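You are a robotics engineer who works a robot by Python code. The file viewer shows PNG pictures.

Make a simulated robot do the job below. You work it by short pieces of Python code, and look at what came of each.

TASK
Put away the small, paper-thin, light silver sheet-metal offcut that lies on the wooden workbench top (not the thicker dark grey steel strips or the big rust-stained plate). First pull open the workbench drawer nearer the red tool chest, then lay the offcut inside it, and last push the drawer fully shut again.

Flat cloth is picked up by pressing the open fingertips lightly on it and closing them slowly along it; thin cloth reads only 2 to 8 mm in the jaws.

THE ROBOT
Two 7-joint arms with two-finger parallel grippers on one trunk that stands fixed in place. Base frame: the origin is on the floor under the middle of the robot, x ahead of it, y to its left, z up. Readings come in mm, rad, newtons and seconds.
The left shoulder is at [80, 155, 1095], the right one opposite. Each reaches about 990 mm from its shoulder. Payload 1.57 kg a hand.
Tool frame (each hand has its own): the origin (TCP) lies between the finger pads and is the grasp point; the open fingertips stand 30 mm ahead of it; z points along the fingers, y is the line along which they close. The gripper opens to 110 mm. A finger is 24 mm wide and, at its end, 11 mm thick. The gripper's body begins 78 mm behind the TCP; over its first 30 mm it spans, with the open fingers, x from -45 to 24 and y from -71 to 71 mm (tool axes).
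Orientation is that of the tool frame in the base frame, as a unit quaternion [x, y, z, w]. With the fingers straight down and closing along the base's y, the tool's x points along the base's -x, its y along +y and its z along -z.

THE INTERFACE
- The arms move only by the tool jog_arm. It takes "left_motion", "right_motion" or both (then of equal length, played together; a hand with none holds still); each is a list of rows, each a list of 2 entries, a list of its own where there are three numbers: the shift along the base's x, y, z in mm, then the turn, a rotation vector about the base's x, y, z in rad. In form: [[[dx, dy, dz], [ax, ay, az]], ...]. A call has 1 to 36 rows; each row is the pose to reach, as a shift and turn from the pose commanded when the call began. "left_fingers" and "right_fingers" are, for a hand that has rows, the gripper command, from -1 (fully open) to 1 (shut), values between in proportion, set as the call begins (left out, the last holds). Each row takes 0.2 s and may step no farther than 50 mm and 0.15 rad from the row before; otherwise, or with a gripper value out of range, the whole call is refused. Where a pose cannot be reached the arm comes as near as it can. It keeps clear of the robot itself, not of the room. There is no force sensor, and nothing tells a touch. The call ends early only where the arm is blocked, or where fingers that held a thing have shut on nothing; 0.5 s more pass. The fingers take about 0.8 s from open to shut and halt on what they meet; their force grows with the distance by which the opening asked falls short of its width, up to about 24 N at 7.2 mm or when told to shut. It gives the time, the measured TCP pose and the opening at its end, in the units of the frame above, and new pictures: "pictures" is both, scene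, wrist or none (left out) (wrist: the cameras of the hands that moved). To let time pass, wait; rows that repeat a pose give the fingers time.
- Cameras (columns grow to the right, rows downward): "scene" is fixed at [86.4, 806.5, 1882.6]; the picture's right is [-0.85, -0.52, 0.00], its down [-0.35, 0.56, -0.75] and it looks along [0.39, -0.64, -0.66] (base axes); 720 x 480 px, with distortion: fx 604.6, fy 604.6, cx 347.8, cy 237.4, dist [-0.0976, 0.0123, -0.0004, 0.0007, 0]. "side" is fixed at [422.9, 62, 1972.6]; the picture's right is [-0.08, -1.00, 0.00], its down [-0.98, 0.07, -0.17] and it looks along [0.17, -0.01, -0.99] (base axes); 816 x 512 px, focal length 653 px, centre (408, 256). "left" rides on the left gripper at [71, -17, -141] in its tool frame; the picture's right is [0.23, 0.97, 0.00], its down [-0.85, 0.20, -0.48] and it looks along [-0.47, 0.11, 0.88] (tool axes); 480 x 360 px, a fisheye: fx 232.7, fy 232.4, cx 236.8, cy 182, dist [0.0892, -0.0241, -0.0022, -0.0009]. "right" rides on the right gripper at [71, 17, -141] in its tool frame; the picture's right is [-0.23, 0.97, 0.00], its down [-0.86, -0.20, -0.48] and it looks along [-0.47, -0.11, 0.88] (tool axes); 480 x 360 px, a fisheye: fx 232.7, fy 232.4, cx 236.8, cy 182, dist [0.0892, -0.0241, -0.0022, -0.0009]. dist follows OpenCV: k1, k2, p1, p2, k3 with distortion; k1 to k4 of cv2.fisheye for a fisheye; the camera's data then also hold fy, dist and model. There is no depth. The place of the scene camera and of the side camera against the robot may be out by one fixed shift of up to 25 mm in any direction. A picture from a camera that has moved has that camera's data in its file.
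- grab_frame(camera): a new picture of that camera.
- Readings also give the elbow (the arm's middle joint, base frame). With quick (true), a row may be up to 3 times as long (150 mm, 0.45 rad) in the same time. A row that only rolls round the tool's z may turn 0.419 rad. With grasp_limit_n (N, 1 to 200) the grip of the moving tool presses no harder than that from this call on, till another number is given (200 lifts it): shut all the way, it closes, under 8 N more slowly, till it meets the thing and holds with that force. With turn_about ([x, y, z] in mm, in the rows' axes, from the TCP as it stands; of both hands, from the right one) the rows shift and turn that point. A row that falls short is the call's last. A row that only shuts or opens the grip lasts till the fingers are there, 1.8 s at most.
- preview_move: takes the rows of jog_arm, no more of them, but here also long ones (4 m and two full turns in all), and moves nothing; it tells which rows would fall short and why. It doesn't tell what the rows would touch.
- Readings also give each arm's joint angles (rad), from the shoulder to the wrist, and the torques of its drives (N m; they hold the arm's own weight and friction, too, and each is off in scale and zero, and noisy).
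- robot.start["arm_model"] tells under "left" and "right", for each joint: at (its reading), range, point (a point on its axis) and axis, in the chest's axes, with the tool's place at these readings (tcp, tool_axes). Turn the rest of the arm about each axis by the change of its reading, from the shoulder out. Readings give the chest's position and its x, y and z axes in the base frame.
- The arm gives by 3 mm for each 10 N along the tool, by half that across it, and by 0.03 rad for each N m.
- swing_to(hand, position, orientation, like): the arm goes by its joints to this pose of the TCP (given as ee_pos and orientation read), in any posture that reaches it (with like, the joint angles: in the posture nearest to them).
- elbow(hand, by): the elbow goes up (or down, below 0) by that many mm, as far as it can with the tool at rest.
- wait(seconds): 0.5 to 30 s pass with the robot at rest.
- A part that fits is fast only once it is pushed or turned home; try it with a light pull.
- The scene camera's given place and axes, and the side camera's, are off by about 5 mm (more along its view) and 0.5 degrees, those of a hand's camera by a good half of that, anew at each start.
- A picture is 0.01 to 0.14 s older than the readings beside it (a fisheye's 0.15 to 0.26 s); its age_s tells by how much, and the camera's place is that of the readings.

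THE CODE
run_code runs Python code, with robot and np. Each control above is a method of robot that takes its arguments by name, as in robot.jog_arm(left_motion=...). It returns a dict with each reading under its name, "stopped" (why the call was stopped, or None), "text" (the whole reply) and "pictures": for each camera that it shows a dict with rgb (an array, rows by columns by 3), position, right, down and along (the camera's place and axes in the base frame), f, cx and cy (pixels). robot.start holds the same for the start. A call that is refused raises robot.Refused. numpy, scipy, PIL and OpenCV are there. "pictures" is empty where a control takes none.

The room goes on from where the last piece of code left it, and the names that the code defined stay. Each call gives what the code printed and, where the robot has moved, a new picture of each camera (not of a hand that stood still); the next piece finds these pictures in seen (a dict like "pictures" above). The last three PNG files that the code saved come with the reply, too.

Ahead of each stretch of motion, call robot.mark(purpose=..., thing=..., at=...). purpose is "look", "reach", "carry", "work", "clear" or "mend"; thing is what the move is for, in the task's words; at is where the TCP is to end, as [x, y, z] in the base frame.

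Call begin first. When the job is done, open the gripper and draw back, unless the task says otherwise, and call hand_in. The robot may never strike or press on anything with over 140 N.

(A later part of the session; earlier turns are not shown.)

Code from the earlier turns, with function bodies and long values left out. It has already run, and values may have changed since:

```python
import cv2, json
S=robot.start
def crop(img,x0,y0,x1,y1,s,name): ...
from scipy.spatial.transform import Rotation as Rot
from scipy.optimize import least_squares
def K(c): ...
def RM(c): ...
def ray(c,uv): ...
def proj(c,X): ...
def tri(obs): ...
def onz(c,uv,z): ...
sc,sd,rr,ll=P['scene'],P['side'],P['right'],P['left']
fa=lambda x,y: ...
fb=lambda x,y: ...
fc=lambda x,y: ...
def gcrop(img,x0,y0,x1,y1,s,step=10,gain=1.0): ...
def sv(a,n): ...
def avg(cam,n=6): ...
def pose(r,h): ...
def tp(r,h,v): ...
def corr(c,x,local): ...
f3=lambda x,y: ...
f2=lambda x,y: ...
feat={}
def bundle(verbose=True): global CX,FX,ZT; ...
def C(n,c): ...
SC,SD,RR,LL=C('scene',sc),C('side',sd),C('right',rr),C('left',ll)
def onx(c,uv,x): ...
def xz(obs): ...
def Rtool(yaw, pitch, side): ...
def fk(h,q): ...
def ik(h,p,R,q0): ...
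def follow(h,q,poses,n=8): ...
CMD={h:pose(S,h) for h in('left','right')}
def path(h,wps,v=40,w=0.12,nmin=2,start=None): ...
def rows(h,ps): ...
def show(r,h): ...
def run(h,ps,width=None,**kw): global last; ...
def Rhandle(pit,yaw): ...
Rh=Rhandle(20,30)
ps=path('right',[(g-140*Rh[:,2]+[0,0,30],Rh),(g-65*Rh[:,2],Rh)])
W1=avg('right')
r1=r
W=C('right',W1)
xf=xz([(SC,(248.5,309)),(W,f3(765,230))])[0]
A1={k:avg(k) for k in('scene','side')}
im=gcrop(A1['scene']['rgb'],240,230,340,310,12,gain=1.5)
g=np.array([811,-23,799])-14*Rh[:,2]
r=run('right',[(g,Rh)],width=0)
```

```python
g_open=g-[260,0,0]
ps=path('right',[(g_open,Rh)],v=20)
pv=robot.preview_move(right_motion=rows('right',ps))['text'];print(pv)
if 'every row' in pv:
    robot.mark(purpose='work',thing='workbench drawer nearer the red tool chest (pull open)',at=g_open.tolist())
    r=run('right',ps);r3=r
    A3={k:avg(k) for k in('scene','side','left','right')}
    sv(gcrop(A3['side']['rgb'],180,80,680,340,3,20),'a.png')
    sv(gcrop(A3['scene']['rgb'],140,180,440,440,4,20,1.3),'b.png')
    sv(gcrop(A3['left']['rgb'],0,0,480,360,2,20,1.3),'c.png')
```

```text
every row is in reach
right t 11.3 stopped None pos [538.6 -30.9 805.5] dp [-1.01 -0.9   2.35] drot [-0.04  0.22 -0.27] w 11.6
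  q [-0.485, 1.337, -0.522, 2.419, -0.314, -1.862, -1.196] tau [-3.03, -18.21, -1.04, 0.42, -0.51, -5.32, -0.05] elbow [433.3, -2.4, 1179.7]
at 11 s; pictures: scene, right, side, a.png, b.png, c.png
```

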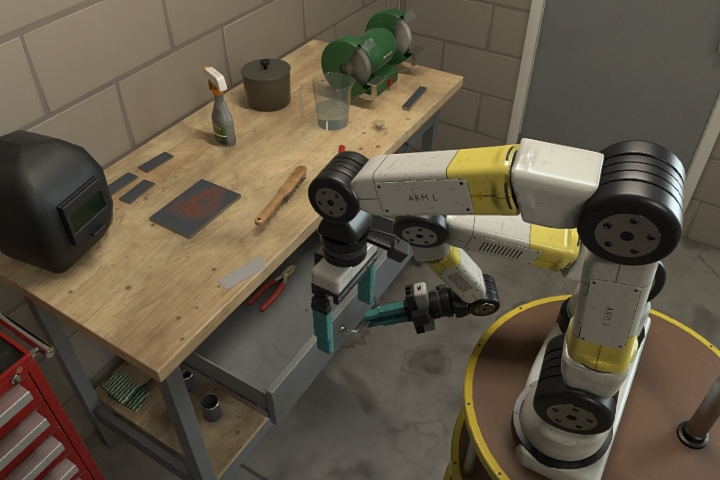

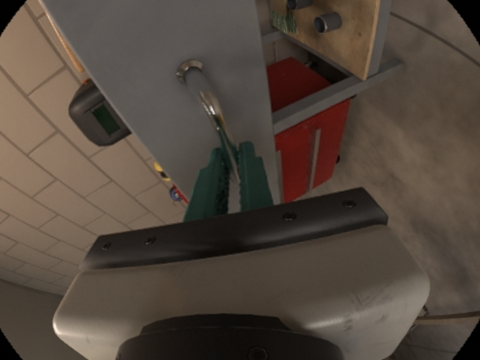

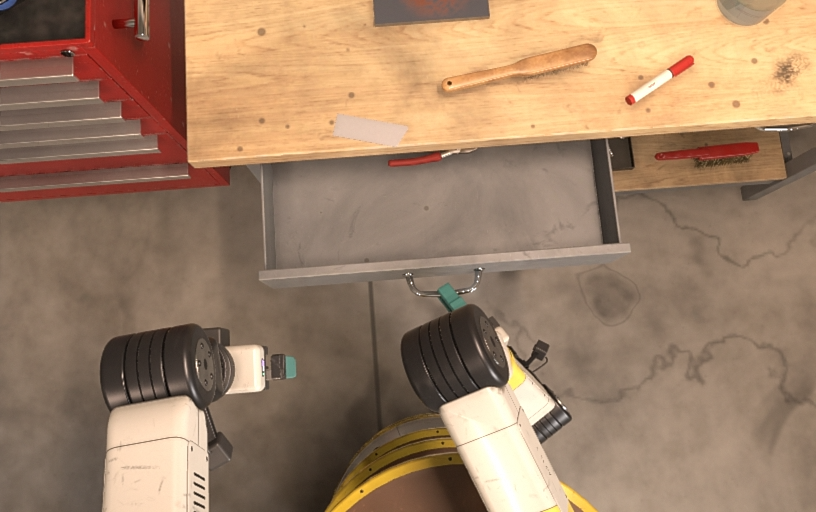

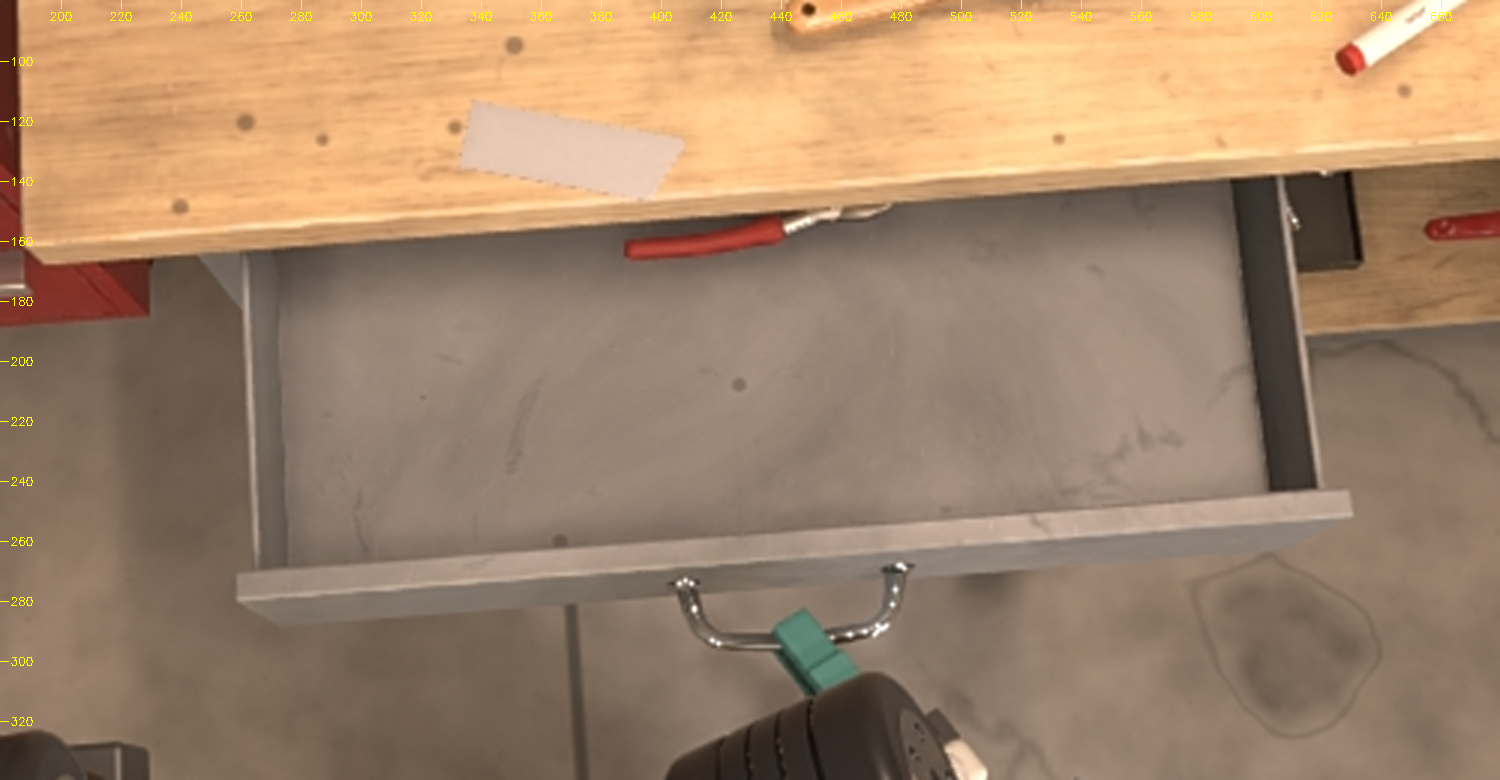

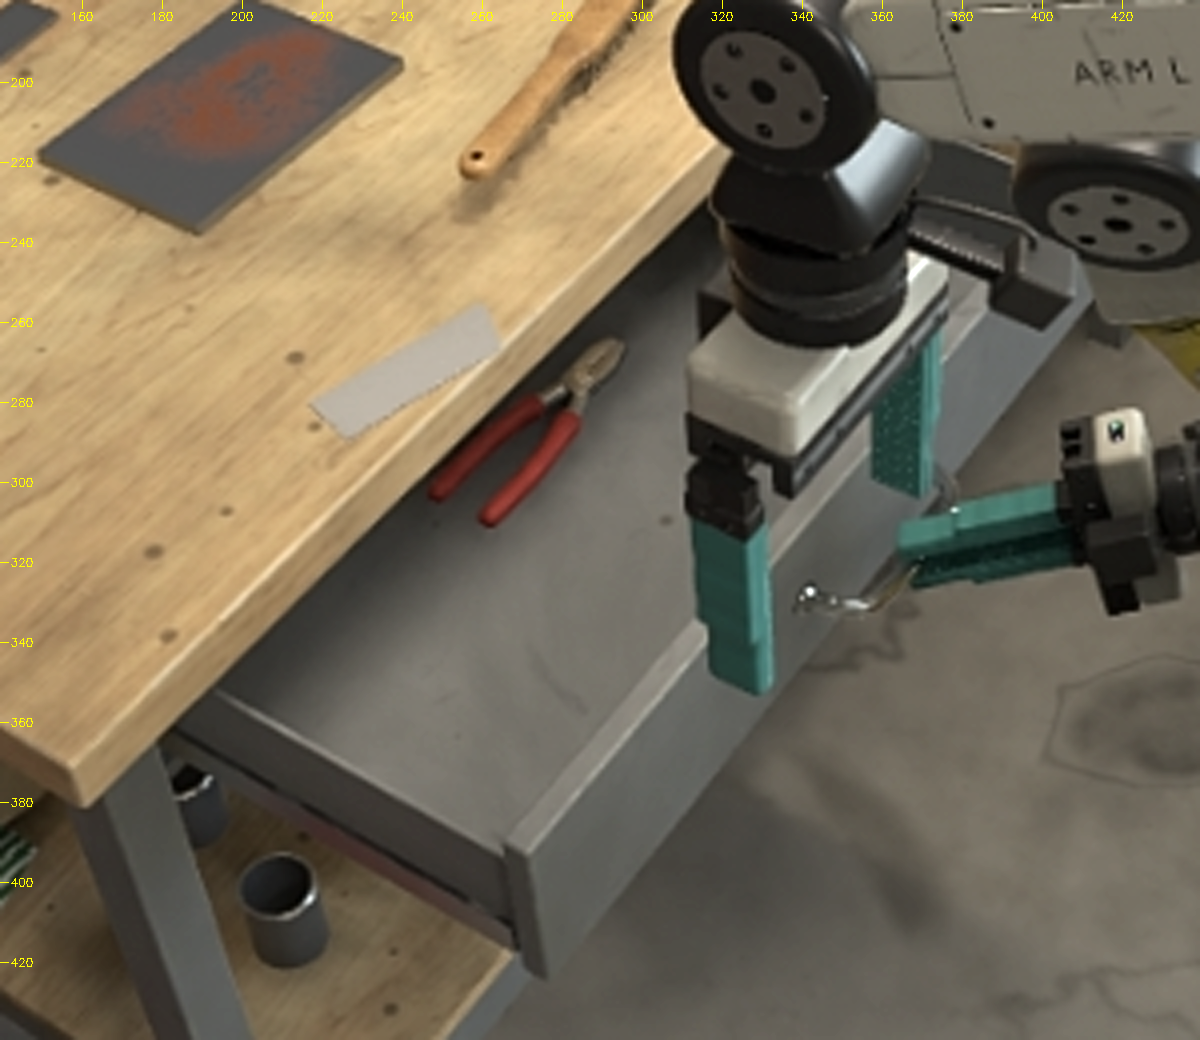

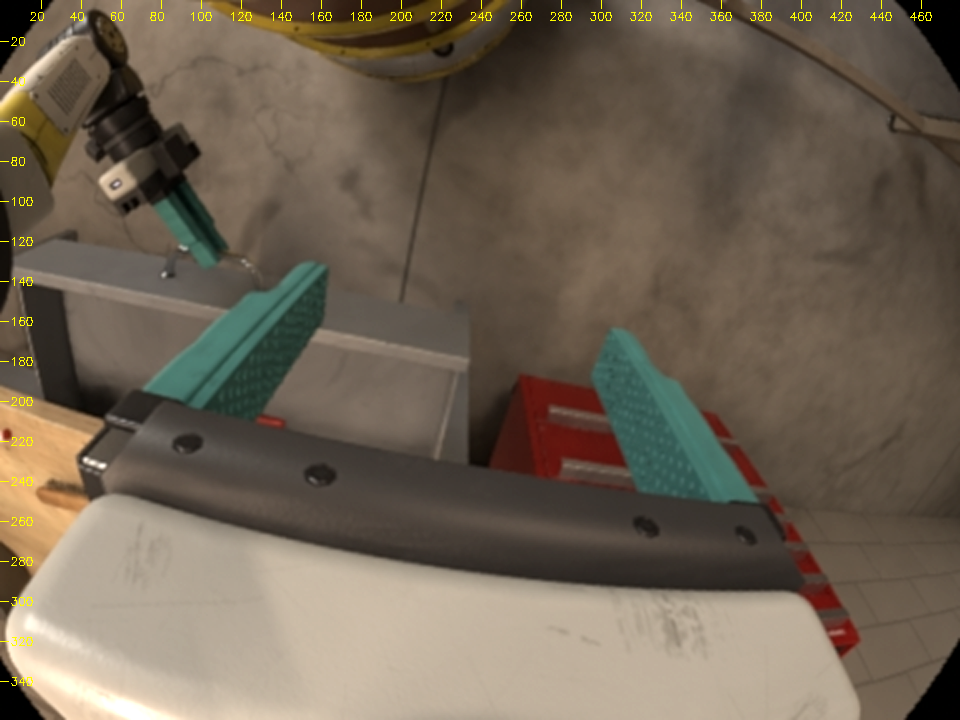

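```python
ga=lambda x,y:(180+(x+.5)/3-.5,80+(y+.5)/3-.5)
gb=lambda x,y:(140+(x+.5)/4-.5,180+(y+.5)/4-.5)
feat['d_spot']=[('scene',sc,gb(666,520)),('side',sd,ga(739,384))]
feat['d_TL']=[('scene',sc,gb(526,853)),('side',sd,ga(238,600)),('left',ll,f2(469,359))]
feat['d_BL']=[('scene',sc,gb(546,979)),('side',sd,ga(280,627)),('left',ll,f2(469,317))]
feat['plier']=[('scene',sc,gb(488,518)),('side',sd,ga(628,250)),('left',ll,f2(284,424))]
feat['pipe2'].append(('right',W1,f3(1119,181)))
feat['shelfL'].append(('right',W1,f3(1239,376)))
feat['sknot']=[('scene',sc,gb(390,1009)),('side',sd,fb(385,569)),('right',W1,f3(1251,230))]
bundle()
SC,SD=C('scene',sc),C('side',sd)
def offcut(c,z,box=(310,95,430,185)):
    x0,y0,x1,y1=box;im=cv2.resize(c['rgb'][y0:y1,x0:x1].astype(np.float32),None,fx=8,fy=8,interpolation=cv2.INTER_CUBIC)
    m=((im[...,2]/im[...,0]>0.68)&(im[...,0]>190)).astype(np.uint8);m=cv2.morphologyEx(m,cv2.MORPH_OPEN,np.ones((17,17),np.uint8))
    ct=max(cv2.findContours(m,cv2.RETR_EXTERNAL,cv2.CHAIN_APPROX_NONE)[0],key=cv2.contourArea)[::4,0]
    X=np.array([onz(SD,(x0+(u+.5)/8-.5,y0+(v+.5)/8-.5),z)[:2] for u,v in ct],np.float32)
    M=cv2.moments(X);return np.array([M['m10'],M['m01']])/M['m00'],cv2.minAreaRect(X),X
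cen,rect,_=offcut(A3['side'],ZT);print(cen,rect)
Rl=Rtool(-15,20,1)
def tipat(p,R,w): return np.array(p,float)-R@np.array([0,w/2,30])   # TCP for the upper pad's tip edge at p
hov=tipat([*cen,ZT+15],Rl,80);print(hov)
Rp=Rtool(-15,55,1)
seq=[(hov-70*Rl[:,2],Rl),(hov,Rl),(hov-[25,0,15],Rl),(tipat([791,55,905],Rl,0),Rl),([690,130,930],Rp),([730,150,800],Rp)]
print(robot.preview_move(left_motion=rows('left',seq))['text'])
follow('left',np.array(S['left_joint angles']),seq)
```

```text
known scene [0.38 0.51]
known scene [-0.1  -0.25]
known scene [0.2  0.03]
known scene [-0.39  0.01]
known scene [-0.34  0.13]
known scene [-0.49  0.11]
known side [-0.04  1.08]
known side [-0.11  0.03]
known side [0.1  0.08]
known left [0.59 0.36]
known left [-0.94  0.01]
known left [-1.11  0.28]
o_farL [864.   142.5  899.89] [[-0.6, 0.2], [0.1, 0.2], [-0.8, -0.0]]
o_nearL [826.1  152.32 899.82] [[-0.1, 0.2], [0.2, -0.1], [-0.1, -0.2]]
o_nearR [797.29  47.28 899.7 ] [[-0.2, 0.0], [0.5, 0.1], [0.8, 0.1]]
o_farR [831.38  24.02 899.79] [[-0.1, 0.2], [0.1, 0.0]]
knot1 [895.43 117.14 899.74] [[-0.0, -0.0], [0.1, 0.1], [0.1, 0.2]]
knot2 [849.18 153.75 899.75] [[0.0, -0.1], [-0.0, 0.0]]
brushhole [886.86 -47.8  939.02] [[-0.1, -0.0], [0.0, 0.0]]
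corner [796.23 396.14 898.04] [[0.4, 0.1], [-0.1, -0.3]]
disc [ 947.08 -108.06  252.72] [[0.1, 0.1], [0.0, 0.1], [0.1, 0.3]]
knot3 [847.36 228.89 899.78] [[-0.0, -0.1], [-0.1, 0.0], [-0.3, -0.1]]
shelfL [853.51 306.43 244.54] [[-0.4, -0.0], [0.1, 0.4], [-0.3, 0.7], [-0.3, -0.5], [-0.1, 0.0]]
pipe2 [1006.35  150.9   314.12] [[-0.0, -0.1], [0.1, 0.8], [0.4, 0.1]]
knot4 [861.25 271.57 899.72] [[-0.1, -0.1], [0.1, 0.0], [0.2, -0.1]]
knot5 [814.3  309.75 899.74] [[-0.0, -0.1], [-0.0, 0.1], [0.0, 0.1]]
knot6 [1023.79  265.81  899.71] [[0.1, -0.2], [-0.1, 0.1], [0.1, 0.1]]
knot7 [ 830.32 -534.14  899.76] [[0.0, -0.0], [-0.0, -0.0]]
burn [ 882.23 -633.06  899.76] [[0.8, 0.0], [-0.1, -0.2]]
d_spot [725.78  -1.29 747.56] [[0.1, 0.0], [-0.0, -0.1]]
d_TL [596.4  295.33 856.58] [[0.3, -0.1], [-0.1, -0.4], [0.2, -0.2]]
d_BL [596.39 295.41 741.07] [[0.5, -0.1], [-0.1, -1.2], [0.5, -0.4]]
plier [815.54  62.5  757.75] [[-0.1, -0.1], [-0.1, -0.0], [-0.1, -0.4]]
sknot [901.51 159.39 247.46] [[0.1, 0.1], [-0.0, -0.0], [-0.1, -0.0]]
ZT 899.76368913127 [1.31 1.4  1.28 1.37]
scene [  7.5   -6.73 -14.83] [ 0.12 -0.54  0.14]
side [  8.22  -9.35 -20.9 ] [ 0.04 -0.11  0.01]
left [ 0.11 -2.37  3.67] [-0.14  0.18  0.08]
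right [ 3.51  1.19 -1.37] [-0.12  0.27 -0.  ]
[829.9   90.84] ((828.099609375, 89.35391235351562), (121.68814086914062, 42.04087829589844), 74.66567993164062)
[789.46 101.67 887.44]
every row is in reach
left [725.92 118.7  911.38] q [ 1.08  1.83  1.49  2.1  -2.86  0.91 -0.57] err 0.1 elbow [290.95 449.   940.31] wrist [505.36 177.76 994.55]
left [789.46 101.67 887.44] q [ 0.95  1.92  1.54  1.86 -2.86  0.83 -0.67] err 0.0 elbow [325.51 406.68 918.07] wrist [568.88 160.71 970.55]
left [764.46 101.67 872.44] q [ 1.01  2.06  1.6   1.93 -2.86  0.88 -0.82] err 3.0 elbow [297.51 394.22 870.41] wrist [545.23 162.96 957.78]
left [763.77  62.3  915.26] q [ 0.89  2.06  1.69  1.97 -2.86  1.02 -0.82] err 2.0 elbow [328.21 369.61 877.46] wrist [544.08 122.84 999.9 ]
left [690, 130, 930] q [ 0.88  1.76  1.82  1.96 -2.15  1.54 -0.91] err 0.0 elbow [354.79 415.12 986.94] wrist [ 555.36  166.01 1129.06]
left [730, 150, 800] q [ 0.93  1.92  1.66  1.79 -2.31  1.31 -1.04] err 0.0 elbow [331.86 403.04 921.92] wrist [595.36 186.01 999.06]
at 11 s; pictures: scene, side
```

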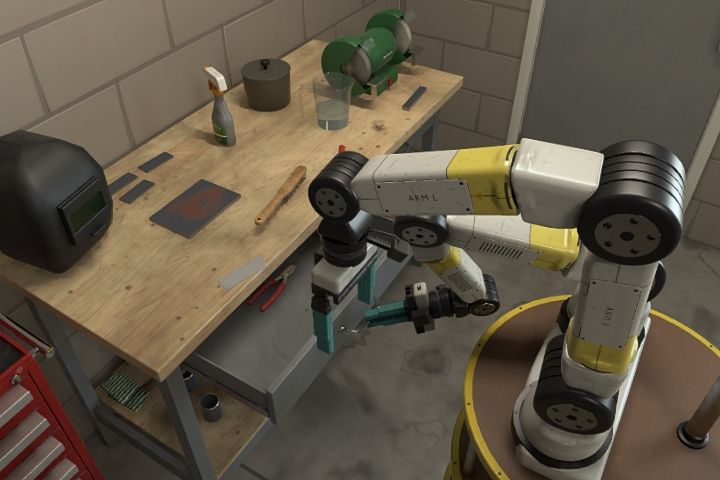

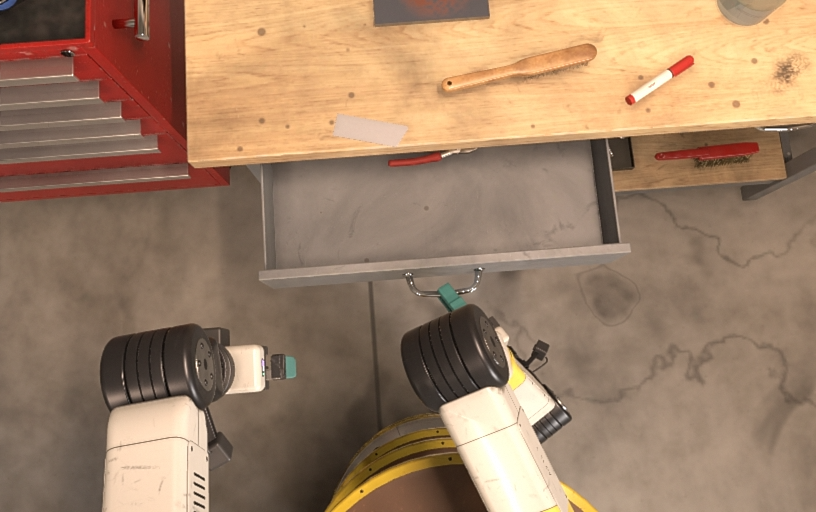

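```python
q0=np.array(S['left_joint angles'])
pre=hov-50*Rl[:,2]+[0,0,15]
for guess in ([0.3,1.0,0.3,1.9,0.4,-0.9,1.0],[0.5,1.0,0.6,1.9,0.7,-0.9,1.0]):
    q1,e=ik('left',pre,Rl,np.array(guess));print(q1,e)
    follow('left',q1,seq[1:])
    for t in np.linspace(0,1,9):
        p,R,J,_=fk('left',q0+(q1-q0)*t);print(p,R[:,2],J[5],J[3])
```

```text
[ 1.04  1.92  1.58  2.04  0.33 -0.94  2.43] 0.0073162544979234485
left [789.46 101.67 887.44] q [ 0.95  1.95  1.58  1.86  0.29 -0.84  2.42] err 0.0 elbow [322.55 400.86 906.18] wrist [568.88 160.72 970.54]
left [764.46 101.67 872.44] q [ 1.01  2.    1.54  1.94  0.24 -0.86  2.42] err 0.0 elbow [302.8  405.45 888.64] wrist [543.88 160.72 955.54]
left [763.77  62.3  915.26] q [ 0.9   1.96  1.6   1.97  0.26 -0.99  2.46] err 0.0 elbow [335.7  388.06 907.27] wrist [543.19 121.34 998.37]
left [690, 130, 930] q [ 0.91  1.64  1.72  1.96  1.06 -1.43  2.31] err 0.0 elbow [ 351.47  431.57 1027.03] wrist [ 555.35  166.02 1129.05]
left [730, 150, 800] q [ 0.93  1.81  1.56  1.79  0.89 -1.22  2.18] err 0.0 elbow [337.54 419.12 957.95] wrist [595.35 186.02 999.05]
[ 437.81  260.27 1157.75] [ 0. -0. -1.] [ 437.35  260.3  1400.75] [  99.5   220.16 1482.77]
[ 512.92  200.87 1063.1 ] [ 0.04 -0.11 -0.99] [ 504.05  227.29 1304.5 ] [ 192.32  236.52 1463.33]
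[559.   127.91 973.17] [ 0.08 -0.29 -0.95] [ 540.03  198.68 1204.87] [ 272.24  266.91 1419.62]
[586.76  49.56 910.25] [ 0.15 -0.5  -0.85] [ 550.67  170.9  1117.67] [ 332.81  306.49 1355.65]
[612.03 -17.92 885.26] [ 0.27 -0.67 -0.69] [ 546.    144.57 1053.45] [ 370.12  349.14 1276.4 ]
[646.21 -54.37 893.39] [ 0.45 -0.74 -0.5 ] [ 536.59  124.68 1015.76] [ 383.02  388.27 1187.29]
[689.08 -43.97 916.56] [ 0.66 -0.67 -0.35] [ 529.67  118.77 1001.16] [ 372.91  417.63 1093.86]
[728.01  16.5  931.51] [ 0.83 -0.48 -0.28] [ 526.77  133.82 1000.7 ] [ 343.39  431.92 1001.39]
[744.08 113.83 919.54] [ 0.91 -0.24 -0.34] [ 523.5   172.88 1002.65] [299.77 427.28 914.8 ]
[ 1.04  1.99  1.63  2.04  0.34 -0.96  2.34] 0.00861112863958365
left [789.46 101.67 887.44] q [ 0.95  2.02  1.63  1.86  0.3  -0.86  2.33] err 0.0 elbow [317.85 389.86 887.07] wrist [568.88 160.72 970.54]
left [764.46 101.67 872.44] q [ 1.01  2.06  1.59  1.94  0.26 -0.88  2.34] err 0.0 elbow [297.41 394.05 870.12] wrist [543.88 160.72 955.54]
left [763.77  62.3  915.26] q [ 0.9   2.02  1.65  1.97  0.26 -1.01  2.38] err 0.0 elbow [330.93 376.85 888.14] wrist [543.19 121.34 998.37]
left [690, 130, 930] q [ 0.89  1.71  1.78  1.96  1.02 -1.5   2.26] err 0.0 elbow [ 353.47  422.37 1002.5 ] wrist [ 555.35  166.02 1129.05]
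left [730, 150, 800] q [ 0.93  1.88  1.62  1.79  0.85 -1.27  2.13] err 0.0 elbow [334.01 410.1  935.95] wrist [595.35 186.02 999.05]
[ 437.81  260.27 1157.75] [ 0. -0. -1.] [ 437.35  260.3  1400.75] [  99.5   220.16 1482.77]
[ 513.82  197.03 1060.05] [ 0.03 -0.11 -0.99] [ 506.03  224.67 1301.35] [ 195.48  236.91 1462.26]
[558.6 119.1 968.1] [ 0.07 -0.31 -0.95] [ 541.91  193.27 1198.91] [ 277.71  267.83 1415.99]
[584.32  35.75 906.07] [ 0.14 -0.52 -0.84] [ 551.18  162.69 1110.62] [ 339.31  307.74 1348.44]
[608.65 -34.93 884.95] [ 0.26 -0.7  -0.67] [ 545.1   134.16 1047.49] [ 376.26  350.09 1265.1 ]
[643.91 -71.07 897.98] [ 0.45 -0.76 -0.47] [ 535.16  113.59 1012.53] [ 387.53  387.93 1172.01]
[689.07 -56.4  924.1 ] [ 0.66 -0.68 -0.32] [ 528.77  109.3  1000.93] [ 374.86  414.71 1075.22]
[729.42  10.73 937.66] [ 0.83 -0.48 -0.27] [ 526.76  128.36 1002.03] [342.34 425.03 980.5 ]
[744.08 113.83 919.54] [ 0.91 -0.24 -0.34] [ 523.5   172.89 1002.65] [295.79 415.07 893.17]
at 11 s; pictures: none, as the robot has not moved
```

```python
def ik3(h,p,R,q0):
    q0=np.array(q0,float)
    def f(q):
        a,B,_,_=fk(h,q);return np.r_[a-p,300*Rot.from_matrix(B@R.T).as_rotvec(),100*(q[2]-q0[2])]
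    s=least_squares(f,q0);return s.x,np.linalg.norm(s.fun[:6])
for q3 in(-0.2,0.0,0.2):
    q1,e=ik3('left',pre,Rl,[0.1,0.9,q3,2.0,0.,-0.8,-1.7]);print('q3',q3,q1,e)
    for p,R in seq[1:]: print('    ',ik3('left',p,R,q1)[0])
    for t in np.linspace(0,1,7):
        p,R,J,_=fk('left',q0+(q1-q0)*t);print(p,R[:,2],J[5],J[3])
```

```text
q3 -0.2 [-0.09  0.84 -0.2   2.04 -0.35 -0.97 -1.49] 5.198629942537903e-13
     [-0.1   0.97 -0.2   1.86 -0.33 -0.92 -1.46]
     [-0.1   0.98 -0.2   1.94 -0.31 -1.   -1.49]
     [-0.2   0.89 -0.2   1.97 -0.22 -0.92 -1.5 ]
     [-0.14  0.6  -0.2   1.96 -1.54 -0.12 -0.29]
     [-0.06  0.93 -0.2   1.79 -0.87 -0.24 -0.98]
[ 437.81  260.27 1157.75] [ 0. -0. -1.] [ 437.35  260.3  1400.75] [  99.5   220.16 1482.77]
[ 527.86  259.54 1101.15] [ 0.2   0.03 -0.98] [ 478.38  252.6  1338.96] [ 156.85  225.71 1474.54]
[ 606.22  248.14 1050.44] [ 0.4   0.03 -0.92] [ 509.28  240.1  1273.13] [ 212.95  225.27 1458.75]
[ 669.66  226.02 1006.55] [ 0.58  0.01 -0.82] [ 529.34  224.3  1204.93] [ 266.31  219.04 1435.75]
[715.22 194.32 969.99] [ 0.73 -0.05 -0.68] [ 538.24  206.77 1136.04] [ 315.5   207.46 1405.99]
[740.5  155.6  940.99] [ 0.84 -0.14 -0.52] [ 536.12  189.13 1068.1 ] [ 359.23  191.17 1370.08]
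[744.08 113.83 919.54] [ 0.91 -0.24 -0.34] [ 523.5   172.87 1002.66] [ 396.37  171.02 1328.73]
q3 0.0 [ 0.07  0.83  0.    2.04 -0.32 -0.93 -1.65] 4.258451887114745e-13
     [ 0.05  0.95 -0.    1.86 -0.31 -0.87 -1.63]
     [ 0.06  0.96 -0.    1.94 -0.3  -0.95 -1.66]
     [-0.04  0.88 -0.    1.97 -0.2  -0.9  -1.68]
     [ 0.01  0.59  0.    1.96 -1.59 -0.02 -0.3 ]
     [ 0.09  0.91 -0.    1.79 -0.43 -0.16 -1.52]
[ 437.81  260.27 1157.75] [ 0. -0. -1.] [ 437.35  260.3  1400.75] [  99.5   220.16 1482.77]
[ 526.67  256.34 1101.95] [ 0.2   0.02 -0.98] [ 478.09  251.21 1339.99] [ 155.97  226.46 1474.57]
[ 604.04  241.87 1051.32] [ 0.39  0.01 -0.92] [ 508.77  239.09 1274.85] [ 211.01  229.84 1458.54]
[ 666.74  217.49 1006.99] [ 0.57 -0.03 -0.82] [ 528.8   224.54 1206.93] [ 263.41  230.29 1435.  ]
[712.05 185.44 969.89] [ 0.72 -0.09 -0.69] [ 537.91  208.2  1137.85] [ 312.02  227.87 1404.44]
[738.07 149.36 940.68] [ 0.83 -0.17 -0.53] [ 536.06  190.74 1069.23] [ 355.78  222.75 1367.5 ]
[744.08 113.83 919.54] [ 0.91 -0.24 -0.34] [ 523.5   172.87 1002.66] [ 393.73  215.17 1324.93]
q3 0.2 [ 0.24  0.84  0.2   2.04 -0.29 -0.89 -1.81] 1.9800278953009594e-12
     [ 0.21  0.97  0.2   1.86 -0.28 -0.83 -1.81]
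     [ 0.22  0.98  0.2   1.94 -0.28 -0.91 -1.84]
     [ 0.12  0.89  0.2   1.97 -0.16 -0.87 -1.85]
     [ 0.17  0.6   0.2   1.96  1.55 -0.08 -3.49]
     [ 0.24  0.93  0.2   1.79  0.35 -0.15 -2.41]
[ 437.81  260.27 1157.75] [ 0. -0. -1.] [ 437.35  260.3  1400.75] [  99.5   220.16 1482.77]
[ 525.71  252.59 1101.  ] [ 0.19  0.01 -0.98] [ 478.81  249.7  1339.42] [ 156.62  227.36 1474.27]
[ 601.84  234.55 1048.67] [ 0.38 -0.01 -0.92] [ 509.61  237.76 1273.46] [ 211.78  234.58 1457.25]
[ 663.35  207.59 1002.82] [ 0.55 -0.07 -0.83] [ 529.36  224.25 1204.86] [ 263.75  241.56 1432.1 ]
[708.12 175.15 965.38] [ 0.7  -0.14 -0.7 ] [ 538.02  209.   1135.59] [ 311.4   248.02 1399.43]
[735.06 142.1  937.6 ] [ 0.82 -0.21 -0.53] [ 535.87  191.89 1067.58] [ 353.72  253.66 1359.97]
[744.08 113.83 919.54] [ 0.91 -0.24 -0.34] [ 523.5   172.87 1002.66] [ 389.8   258.17 1314.64]
at 11 s; pictures: none, as the robot has not moved
```

```python
q1,e=ik3('left',pre,Rl,[0.1,0.9,0.1,2.0,-0.3,-0.9,-1.7])
hov=tipat([*cen,ZT+8],Rl,80)
robot.mark(purpose='reach',thing='paper-thin silver sheet-metal offcut',at=tipat([*cen,ZT],Rl,80).tolist())
r=robot.swing_to(hand='left',position=pre.tolist(),orientation=Rot.from_matrix(Rl).as_quat().tolist(),like=q1.tolist())
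CMD['left']=(pre,Rl);show(r,'left');r4=r
A4={k:avg(k) for k in('scene','side','left')}
sv(gcrop(A4['left']['rgb'],0,0,480,360,3,20,1.3),'a.png')
```

```text
left t 15.3 stopped None pos [744.4 114.3 919.4] dp [ 0.32  0.47 -0.14] drot [0.28 0.23 0.2 ] w 110.3
  q [0.12, 0.817, 0.061, 2.061, -0.298, -0.922, -1.705] tau [-4.03, -21.26, 2.9, -4.49, -0.1, -1.11, 0.04] elbow [392.4, 229.2, 1326.1]
at 15 s; pictures: scene, left, side, a.png
```

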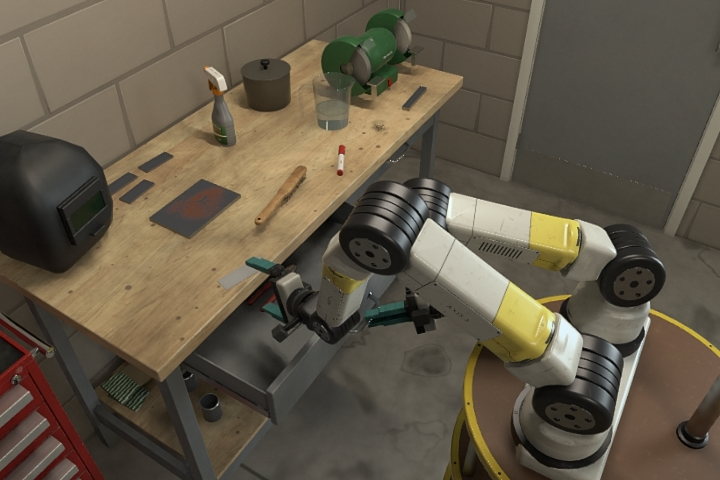

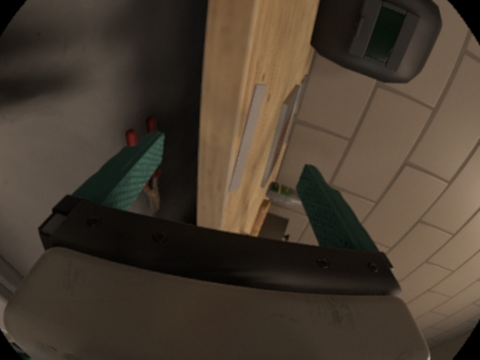

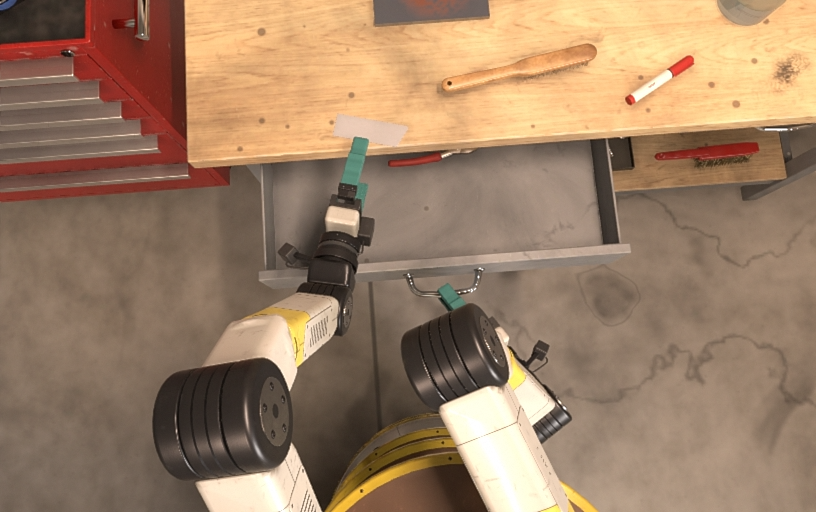

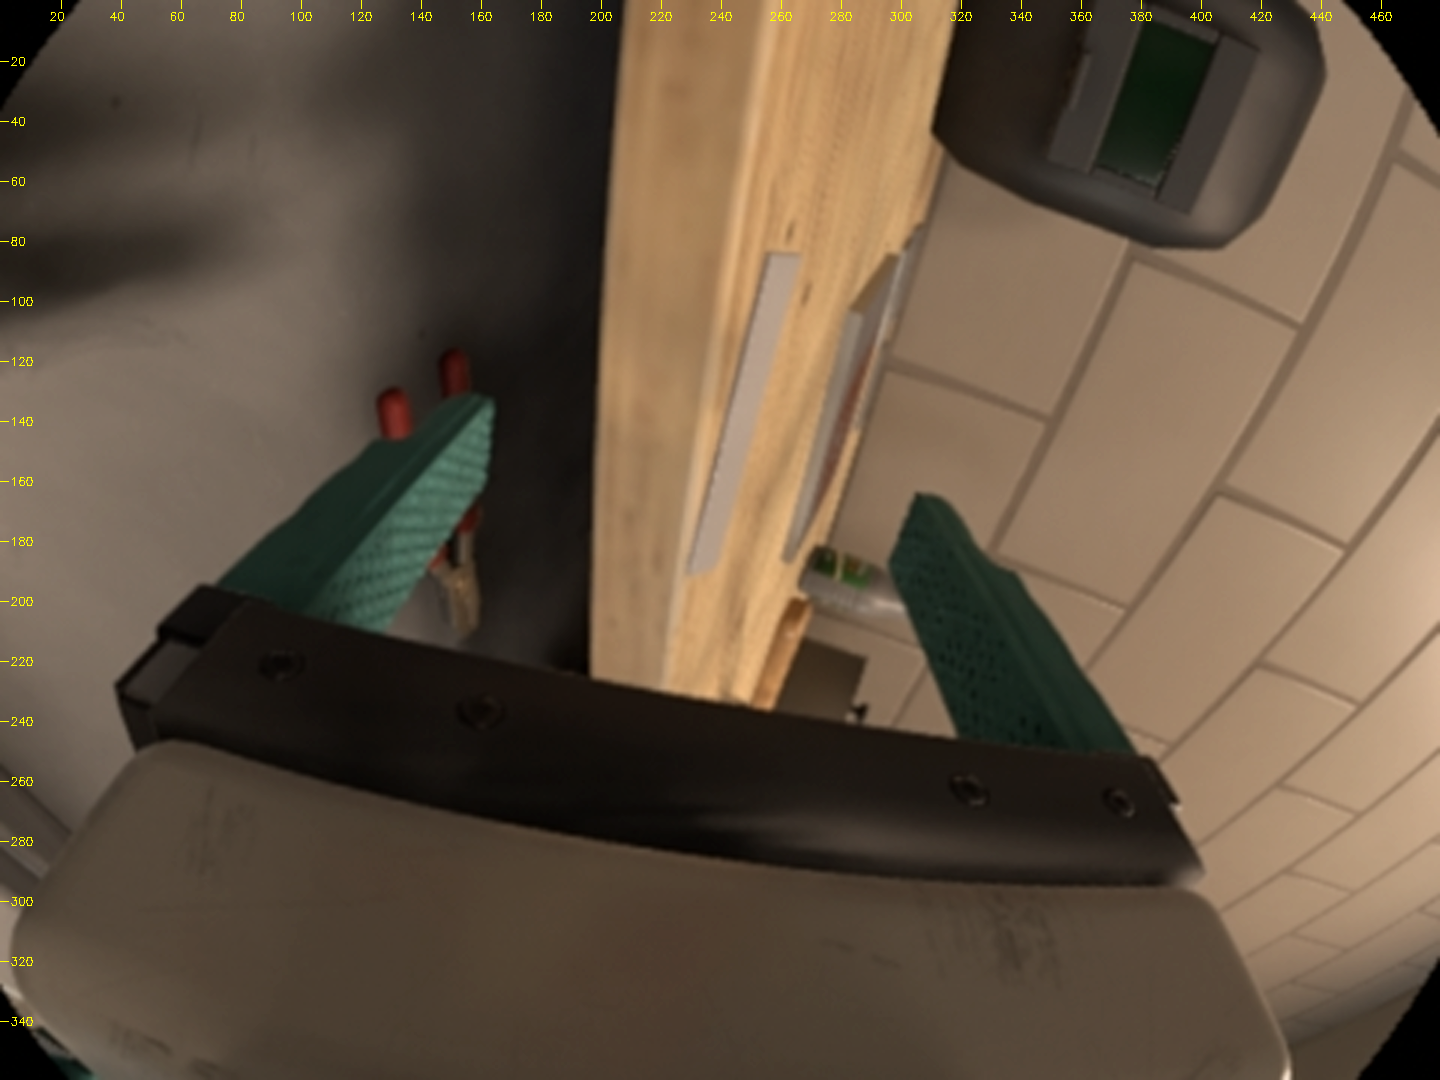

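```python
L4=A4['left'];W=C('left',L4)
ob={'o_nearL':f3(766,253),'o_farL':f3(801,255),'o_nearR':f3(684,578),'o_farR':f3(713,571),'knot1':f3(806,297),'knot2':f3(790,231),'plier':f3(391,402)}
for k,uv in ob.items():
    print(k,FX[k],proj(W,FX[k])[0]-uv,onx(W,uv,FX[k][0]))
    feat[k].append(('left',L4,uv))
print('edge',onx(W,f3(718,300),797),onx(W,f3(603,300),797))
bundle(False);SC,SD=C('scene',sc),C('side',sd)
def overlay(c,cc,box,s,X,gain=1):
    im=gcrop(c['rgb'],*box,s,gain=gain)
    for u in proj(cc,X): cv2.circle(im,(int((u[0]-box[0]+.5)*s),int((u[1]-box[1]+.5)*s)),3,(255,0,0),-1)
    return im
def tips(r,h='left'):
    w=r[h+'_gripper_width']/2;return [tp(r,h,[sx,y,30]) for sx in(-12,12) for y in(-w-11,-w,w,w+11)]
X=tips(r4)+[FX[k] for k in ob]
sv(overlay(A4['side'],SD,(320,100,430,200),10,X),'a.png')
sv(overlay(A4['scene'],SC,(205,240,305,320),12,X,1.3),'b.png')
sv(overlay(L4,C('left',L4),(140,70,340,210),7,X,1.3),'c.png')
cen,rect,_=offcut(A3['side'],ZT);print(cen,[FX[k] for k in ob],onz(SD,(400,146.2),ZT))
```

```text
o_nearL [826.1  152.32 899.82] [ 1.44 -1.47] [826.1  150.66 898.79]
o_farL [864.   142.5  899.89] [-0.33 -1.94] [864.   140.57 900.63]
o_nearR [797.29  47.28 899.7 ] [ 1.35 -3.19] [797.29  42.05 898.76]
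o_farR [831.38  24.02 899.79] [ 0.96 -4.43] [831.38  16.34 899.64]
knot1 [895.43 117.14 899.74] [ 0.97 -2.19] [895.43 114.11 899.15]
knot2 [849.18 153.75 899.75] [ 1.2  -1.36] [849.18 152.14 898.85]
plier [815.54  62.5  757.75] [ 3.28 -2.95] [815.54  56.05 750.87]
edge [797.   144.66 896.32] [797.   135.45 862.44]
ZT 900.137660843162 [0.76 1.15 0.95 1.04]
scene [ 10.45  -6.42 -17.87] [ 0.19 -0.38  0.15]
side [  9.47  -8.27 -22.06] [-0.06 -0.01  0.09]
left [ 1.61 -3.85  6.68] [-0.14 -0.04  0.27]
right [ 5.25  0.5  -1.1 ] [-0.03  0.16  0.1 ]
[828.43  89.71] [array([824.72, 151.36, 900.11]), array([862.4 , 141.2 , 900.78]), array([795.77,  46.35, 899.97]), array([829.2 ,  22.27, 900.23]), array([893.51, 115.56, 900.09]), array([847.68, 152.63, 900.05]), array([813.79,  60.82, 756.56])] [796.17  39.64 900.14]
at 15 s; pictures: a.png, b.png, c.png
```

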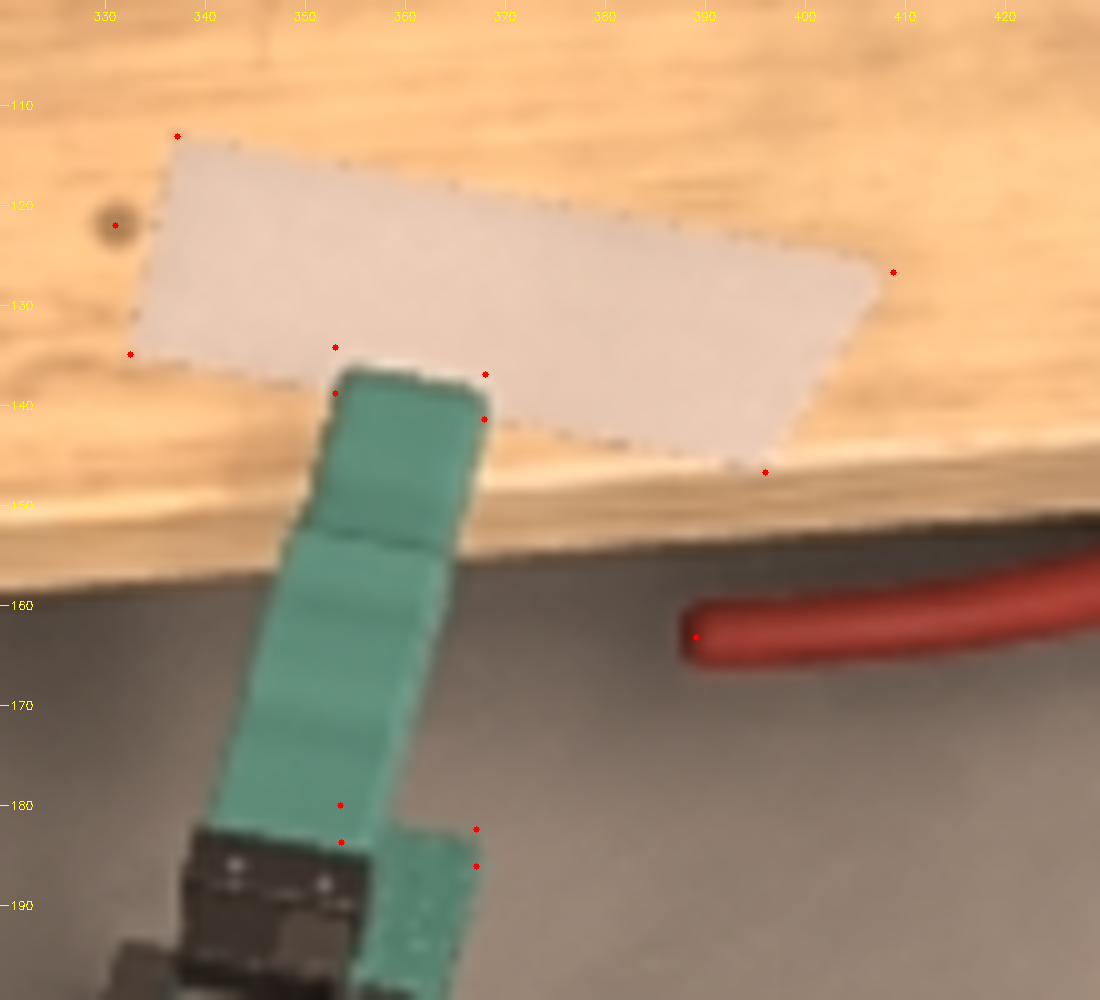

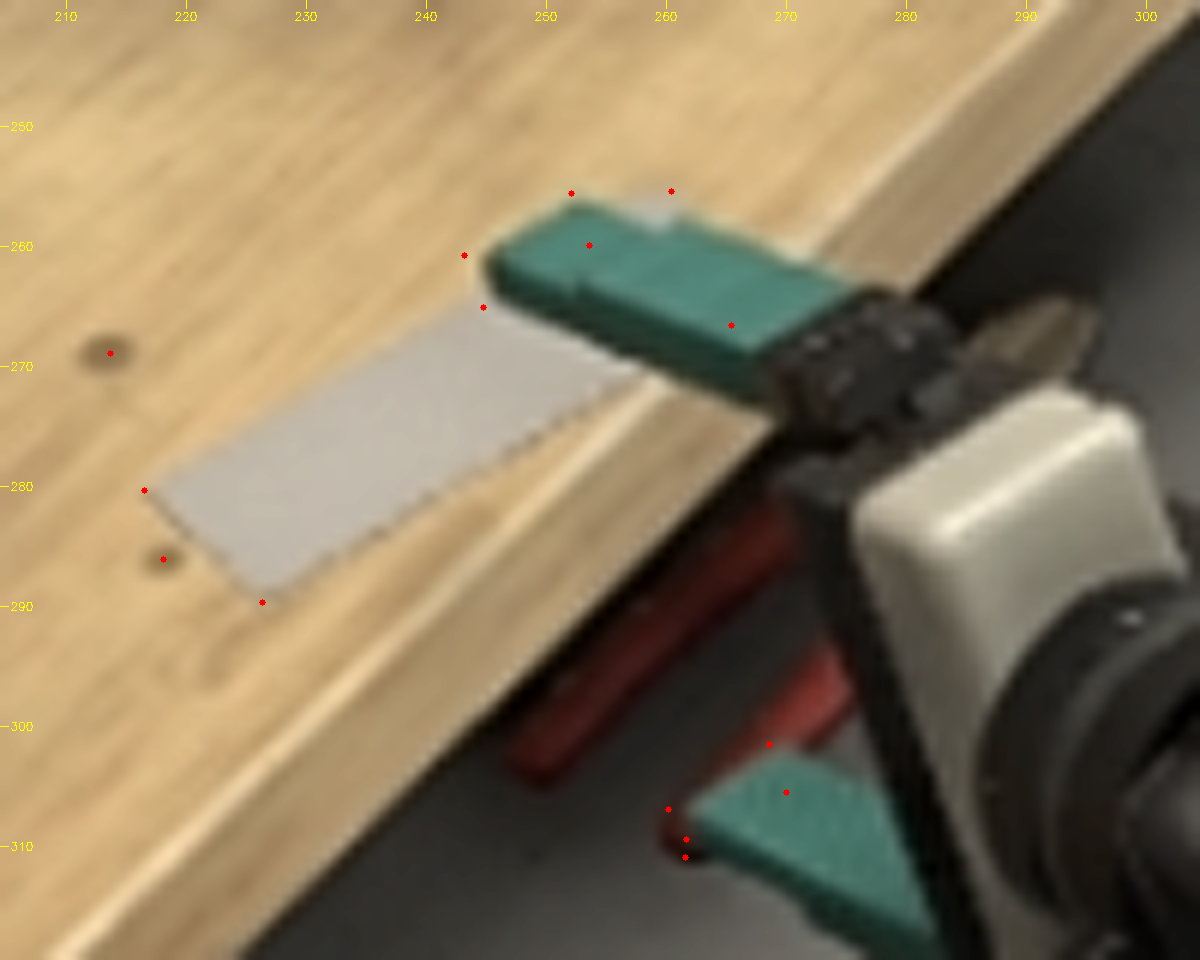

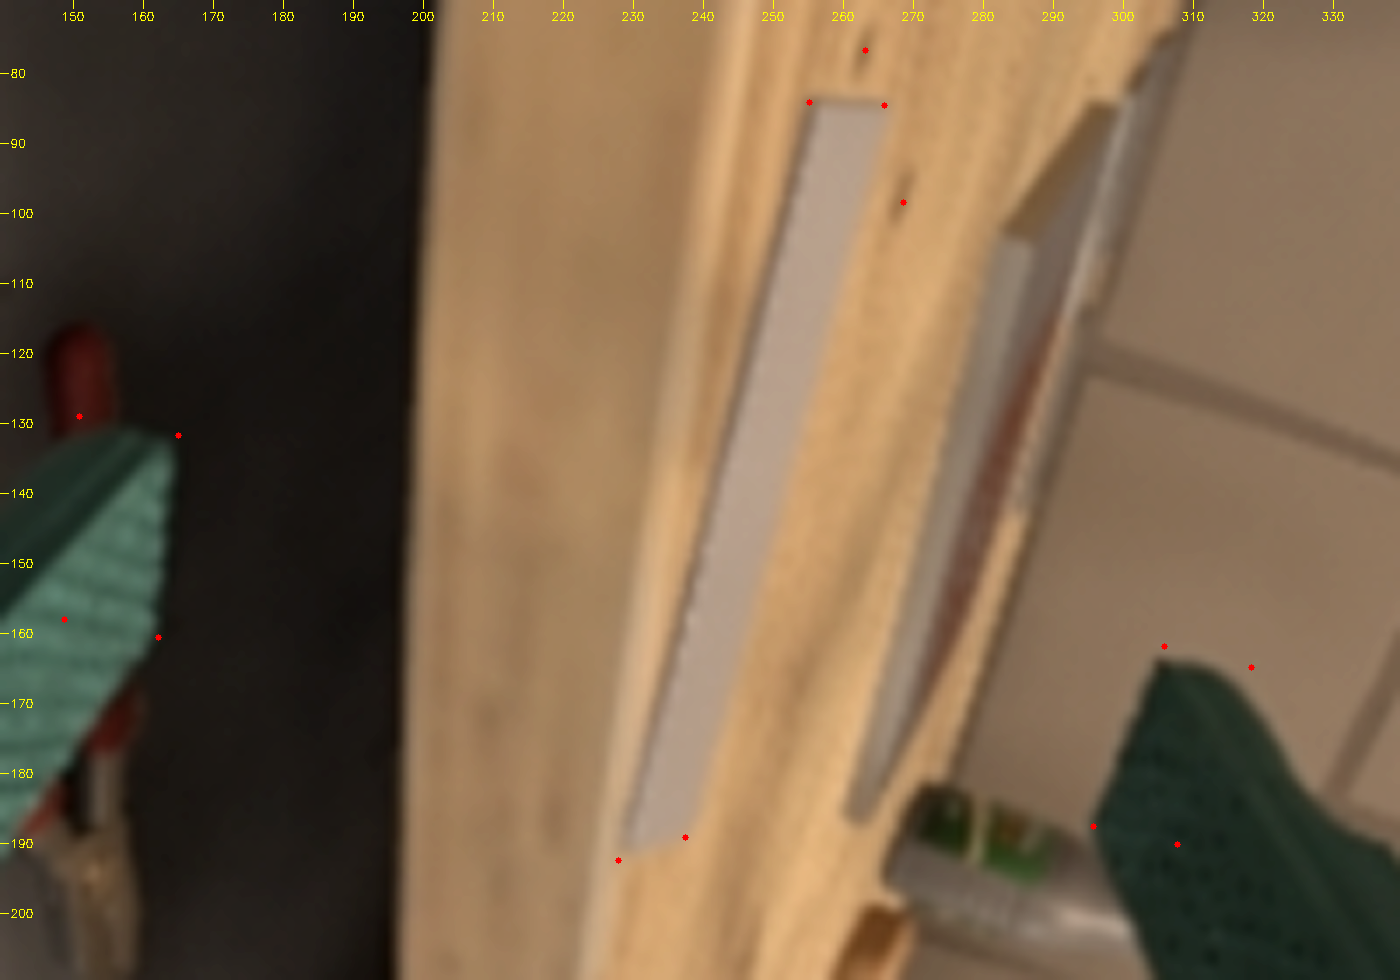

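```python
press=np.array([829.5,89.5,898.8])
ps=path('left',[(tipat(press+[-6,1.5,16],Rl,80),Rl),(tipat(press+[0,0,5],Rl,80),Rl)],v=15)+[(tipat(press+[0,0,dz],Rl,80),Rl) for dz in(2,0)]
robot.mark(purpose='reach',thing='paper-thin silver sheet-metal offcut',at=ps[-1][0].tolist())
r=run('left',ps,width=80);r5=r
def jac(r,h,X):
    _,_,J,Ax=fk(h,r[h+'_joint angles']);return np.cross(Ax,X-J)
def tipinfo(r,ref):
    X=tp(r,'left',[0,r['left_gripper_width']/2,30]);print('tip',X,'dtau',np.array(r['left_joint torques'])-ref['left_joint torques'],'per N up',-jac(r,'left',X)[:,2]/1000)
tipinfo(r5,r4)
A5={k:avg(k) for k in('side','left')}
sv(overlay(A5['left'],C('left',A5['left']),(160,80,340,240),7,tips(r5)+[FX[k] for k in ob],1.3),'a.png')
sv(overlay(A5['side'],SD,(320,100,430,200),8,tips(r5)+[FX[k] for k in ob]),'b.png')
```

```text
left t 17.1 stopped None pos [788.2  99.6 873.5] dp [-0.86 -0.74  2.03] drot [-0.18 -0.53  0.14] w 80.9
  q [0.096, 0.981, 0.056, 1.868, -0.295, -0.904, -1.693] tau [-3.08, -19.91, 1.64, -3.52, 0.02, 0.04, 0.05] elbow [426.2, 214.9, 1273.7]
tip [828.56  88.91 901.66] dtau [ 0.95  1.35 -1.26  0.97  0.12  1.15  0.01] per N up [ 0.12  0.73 -0.18  0.39  0.03  0.27  0.  ]
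at 17 s; pictures: scene, left, side, a.png, b.png
```

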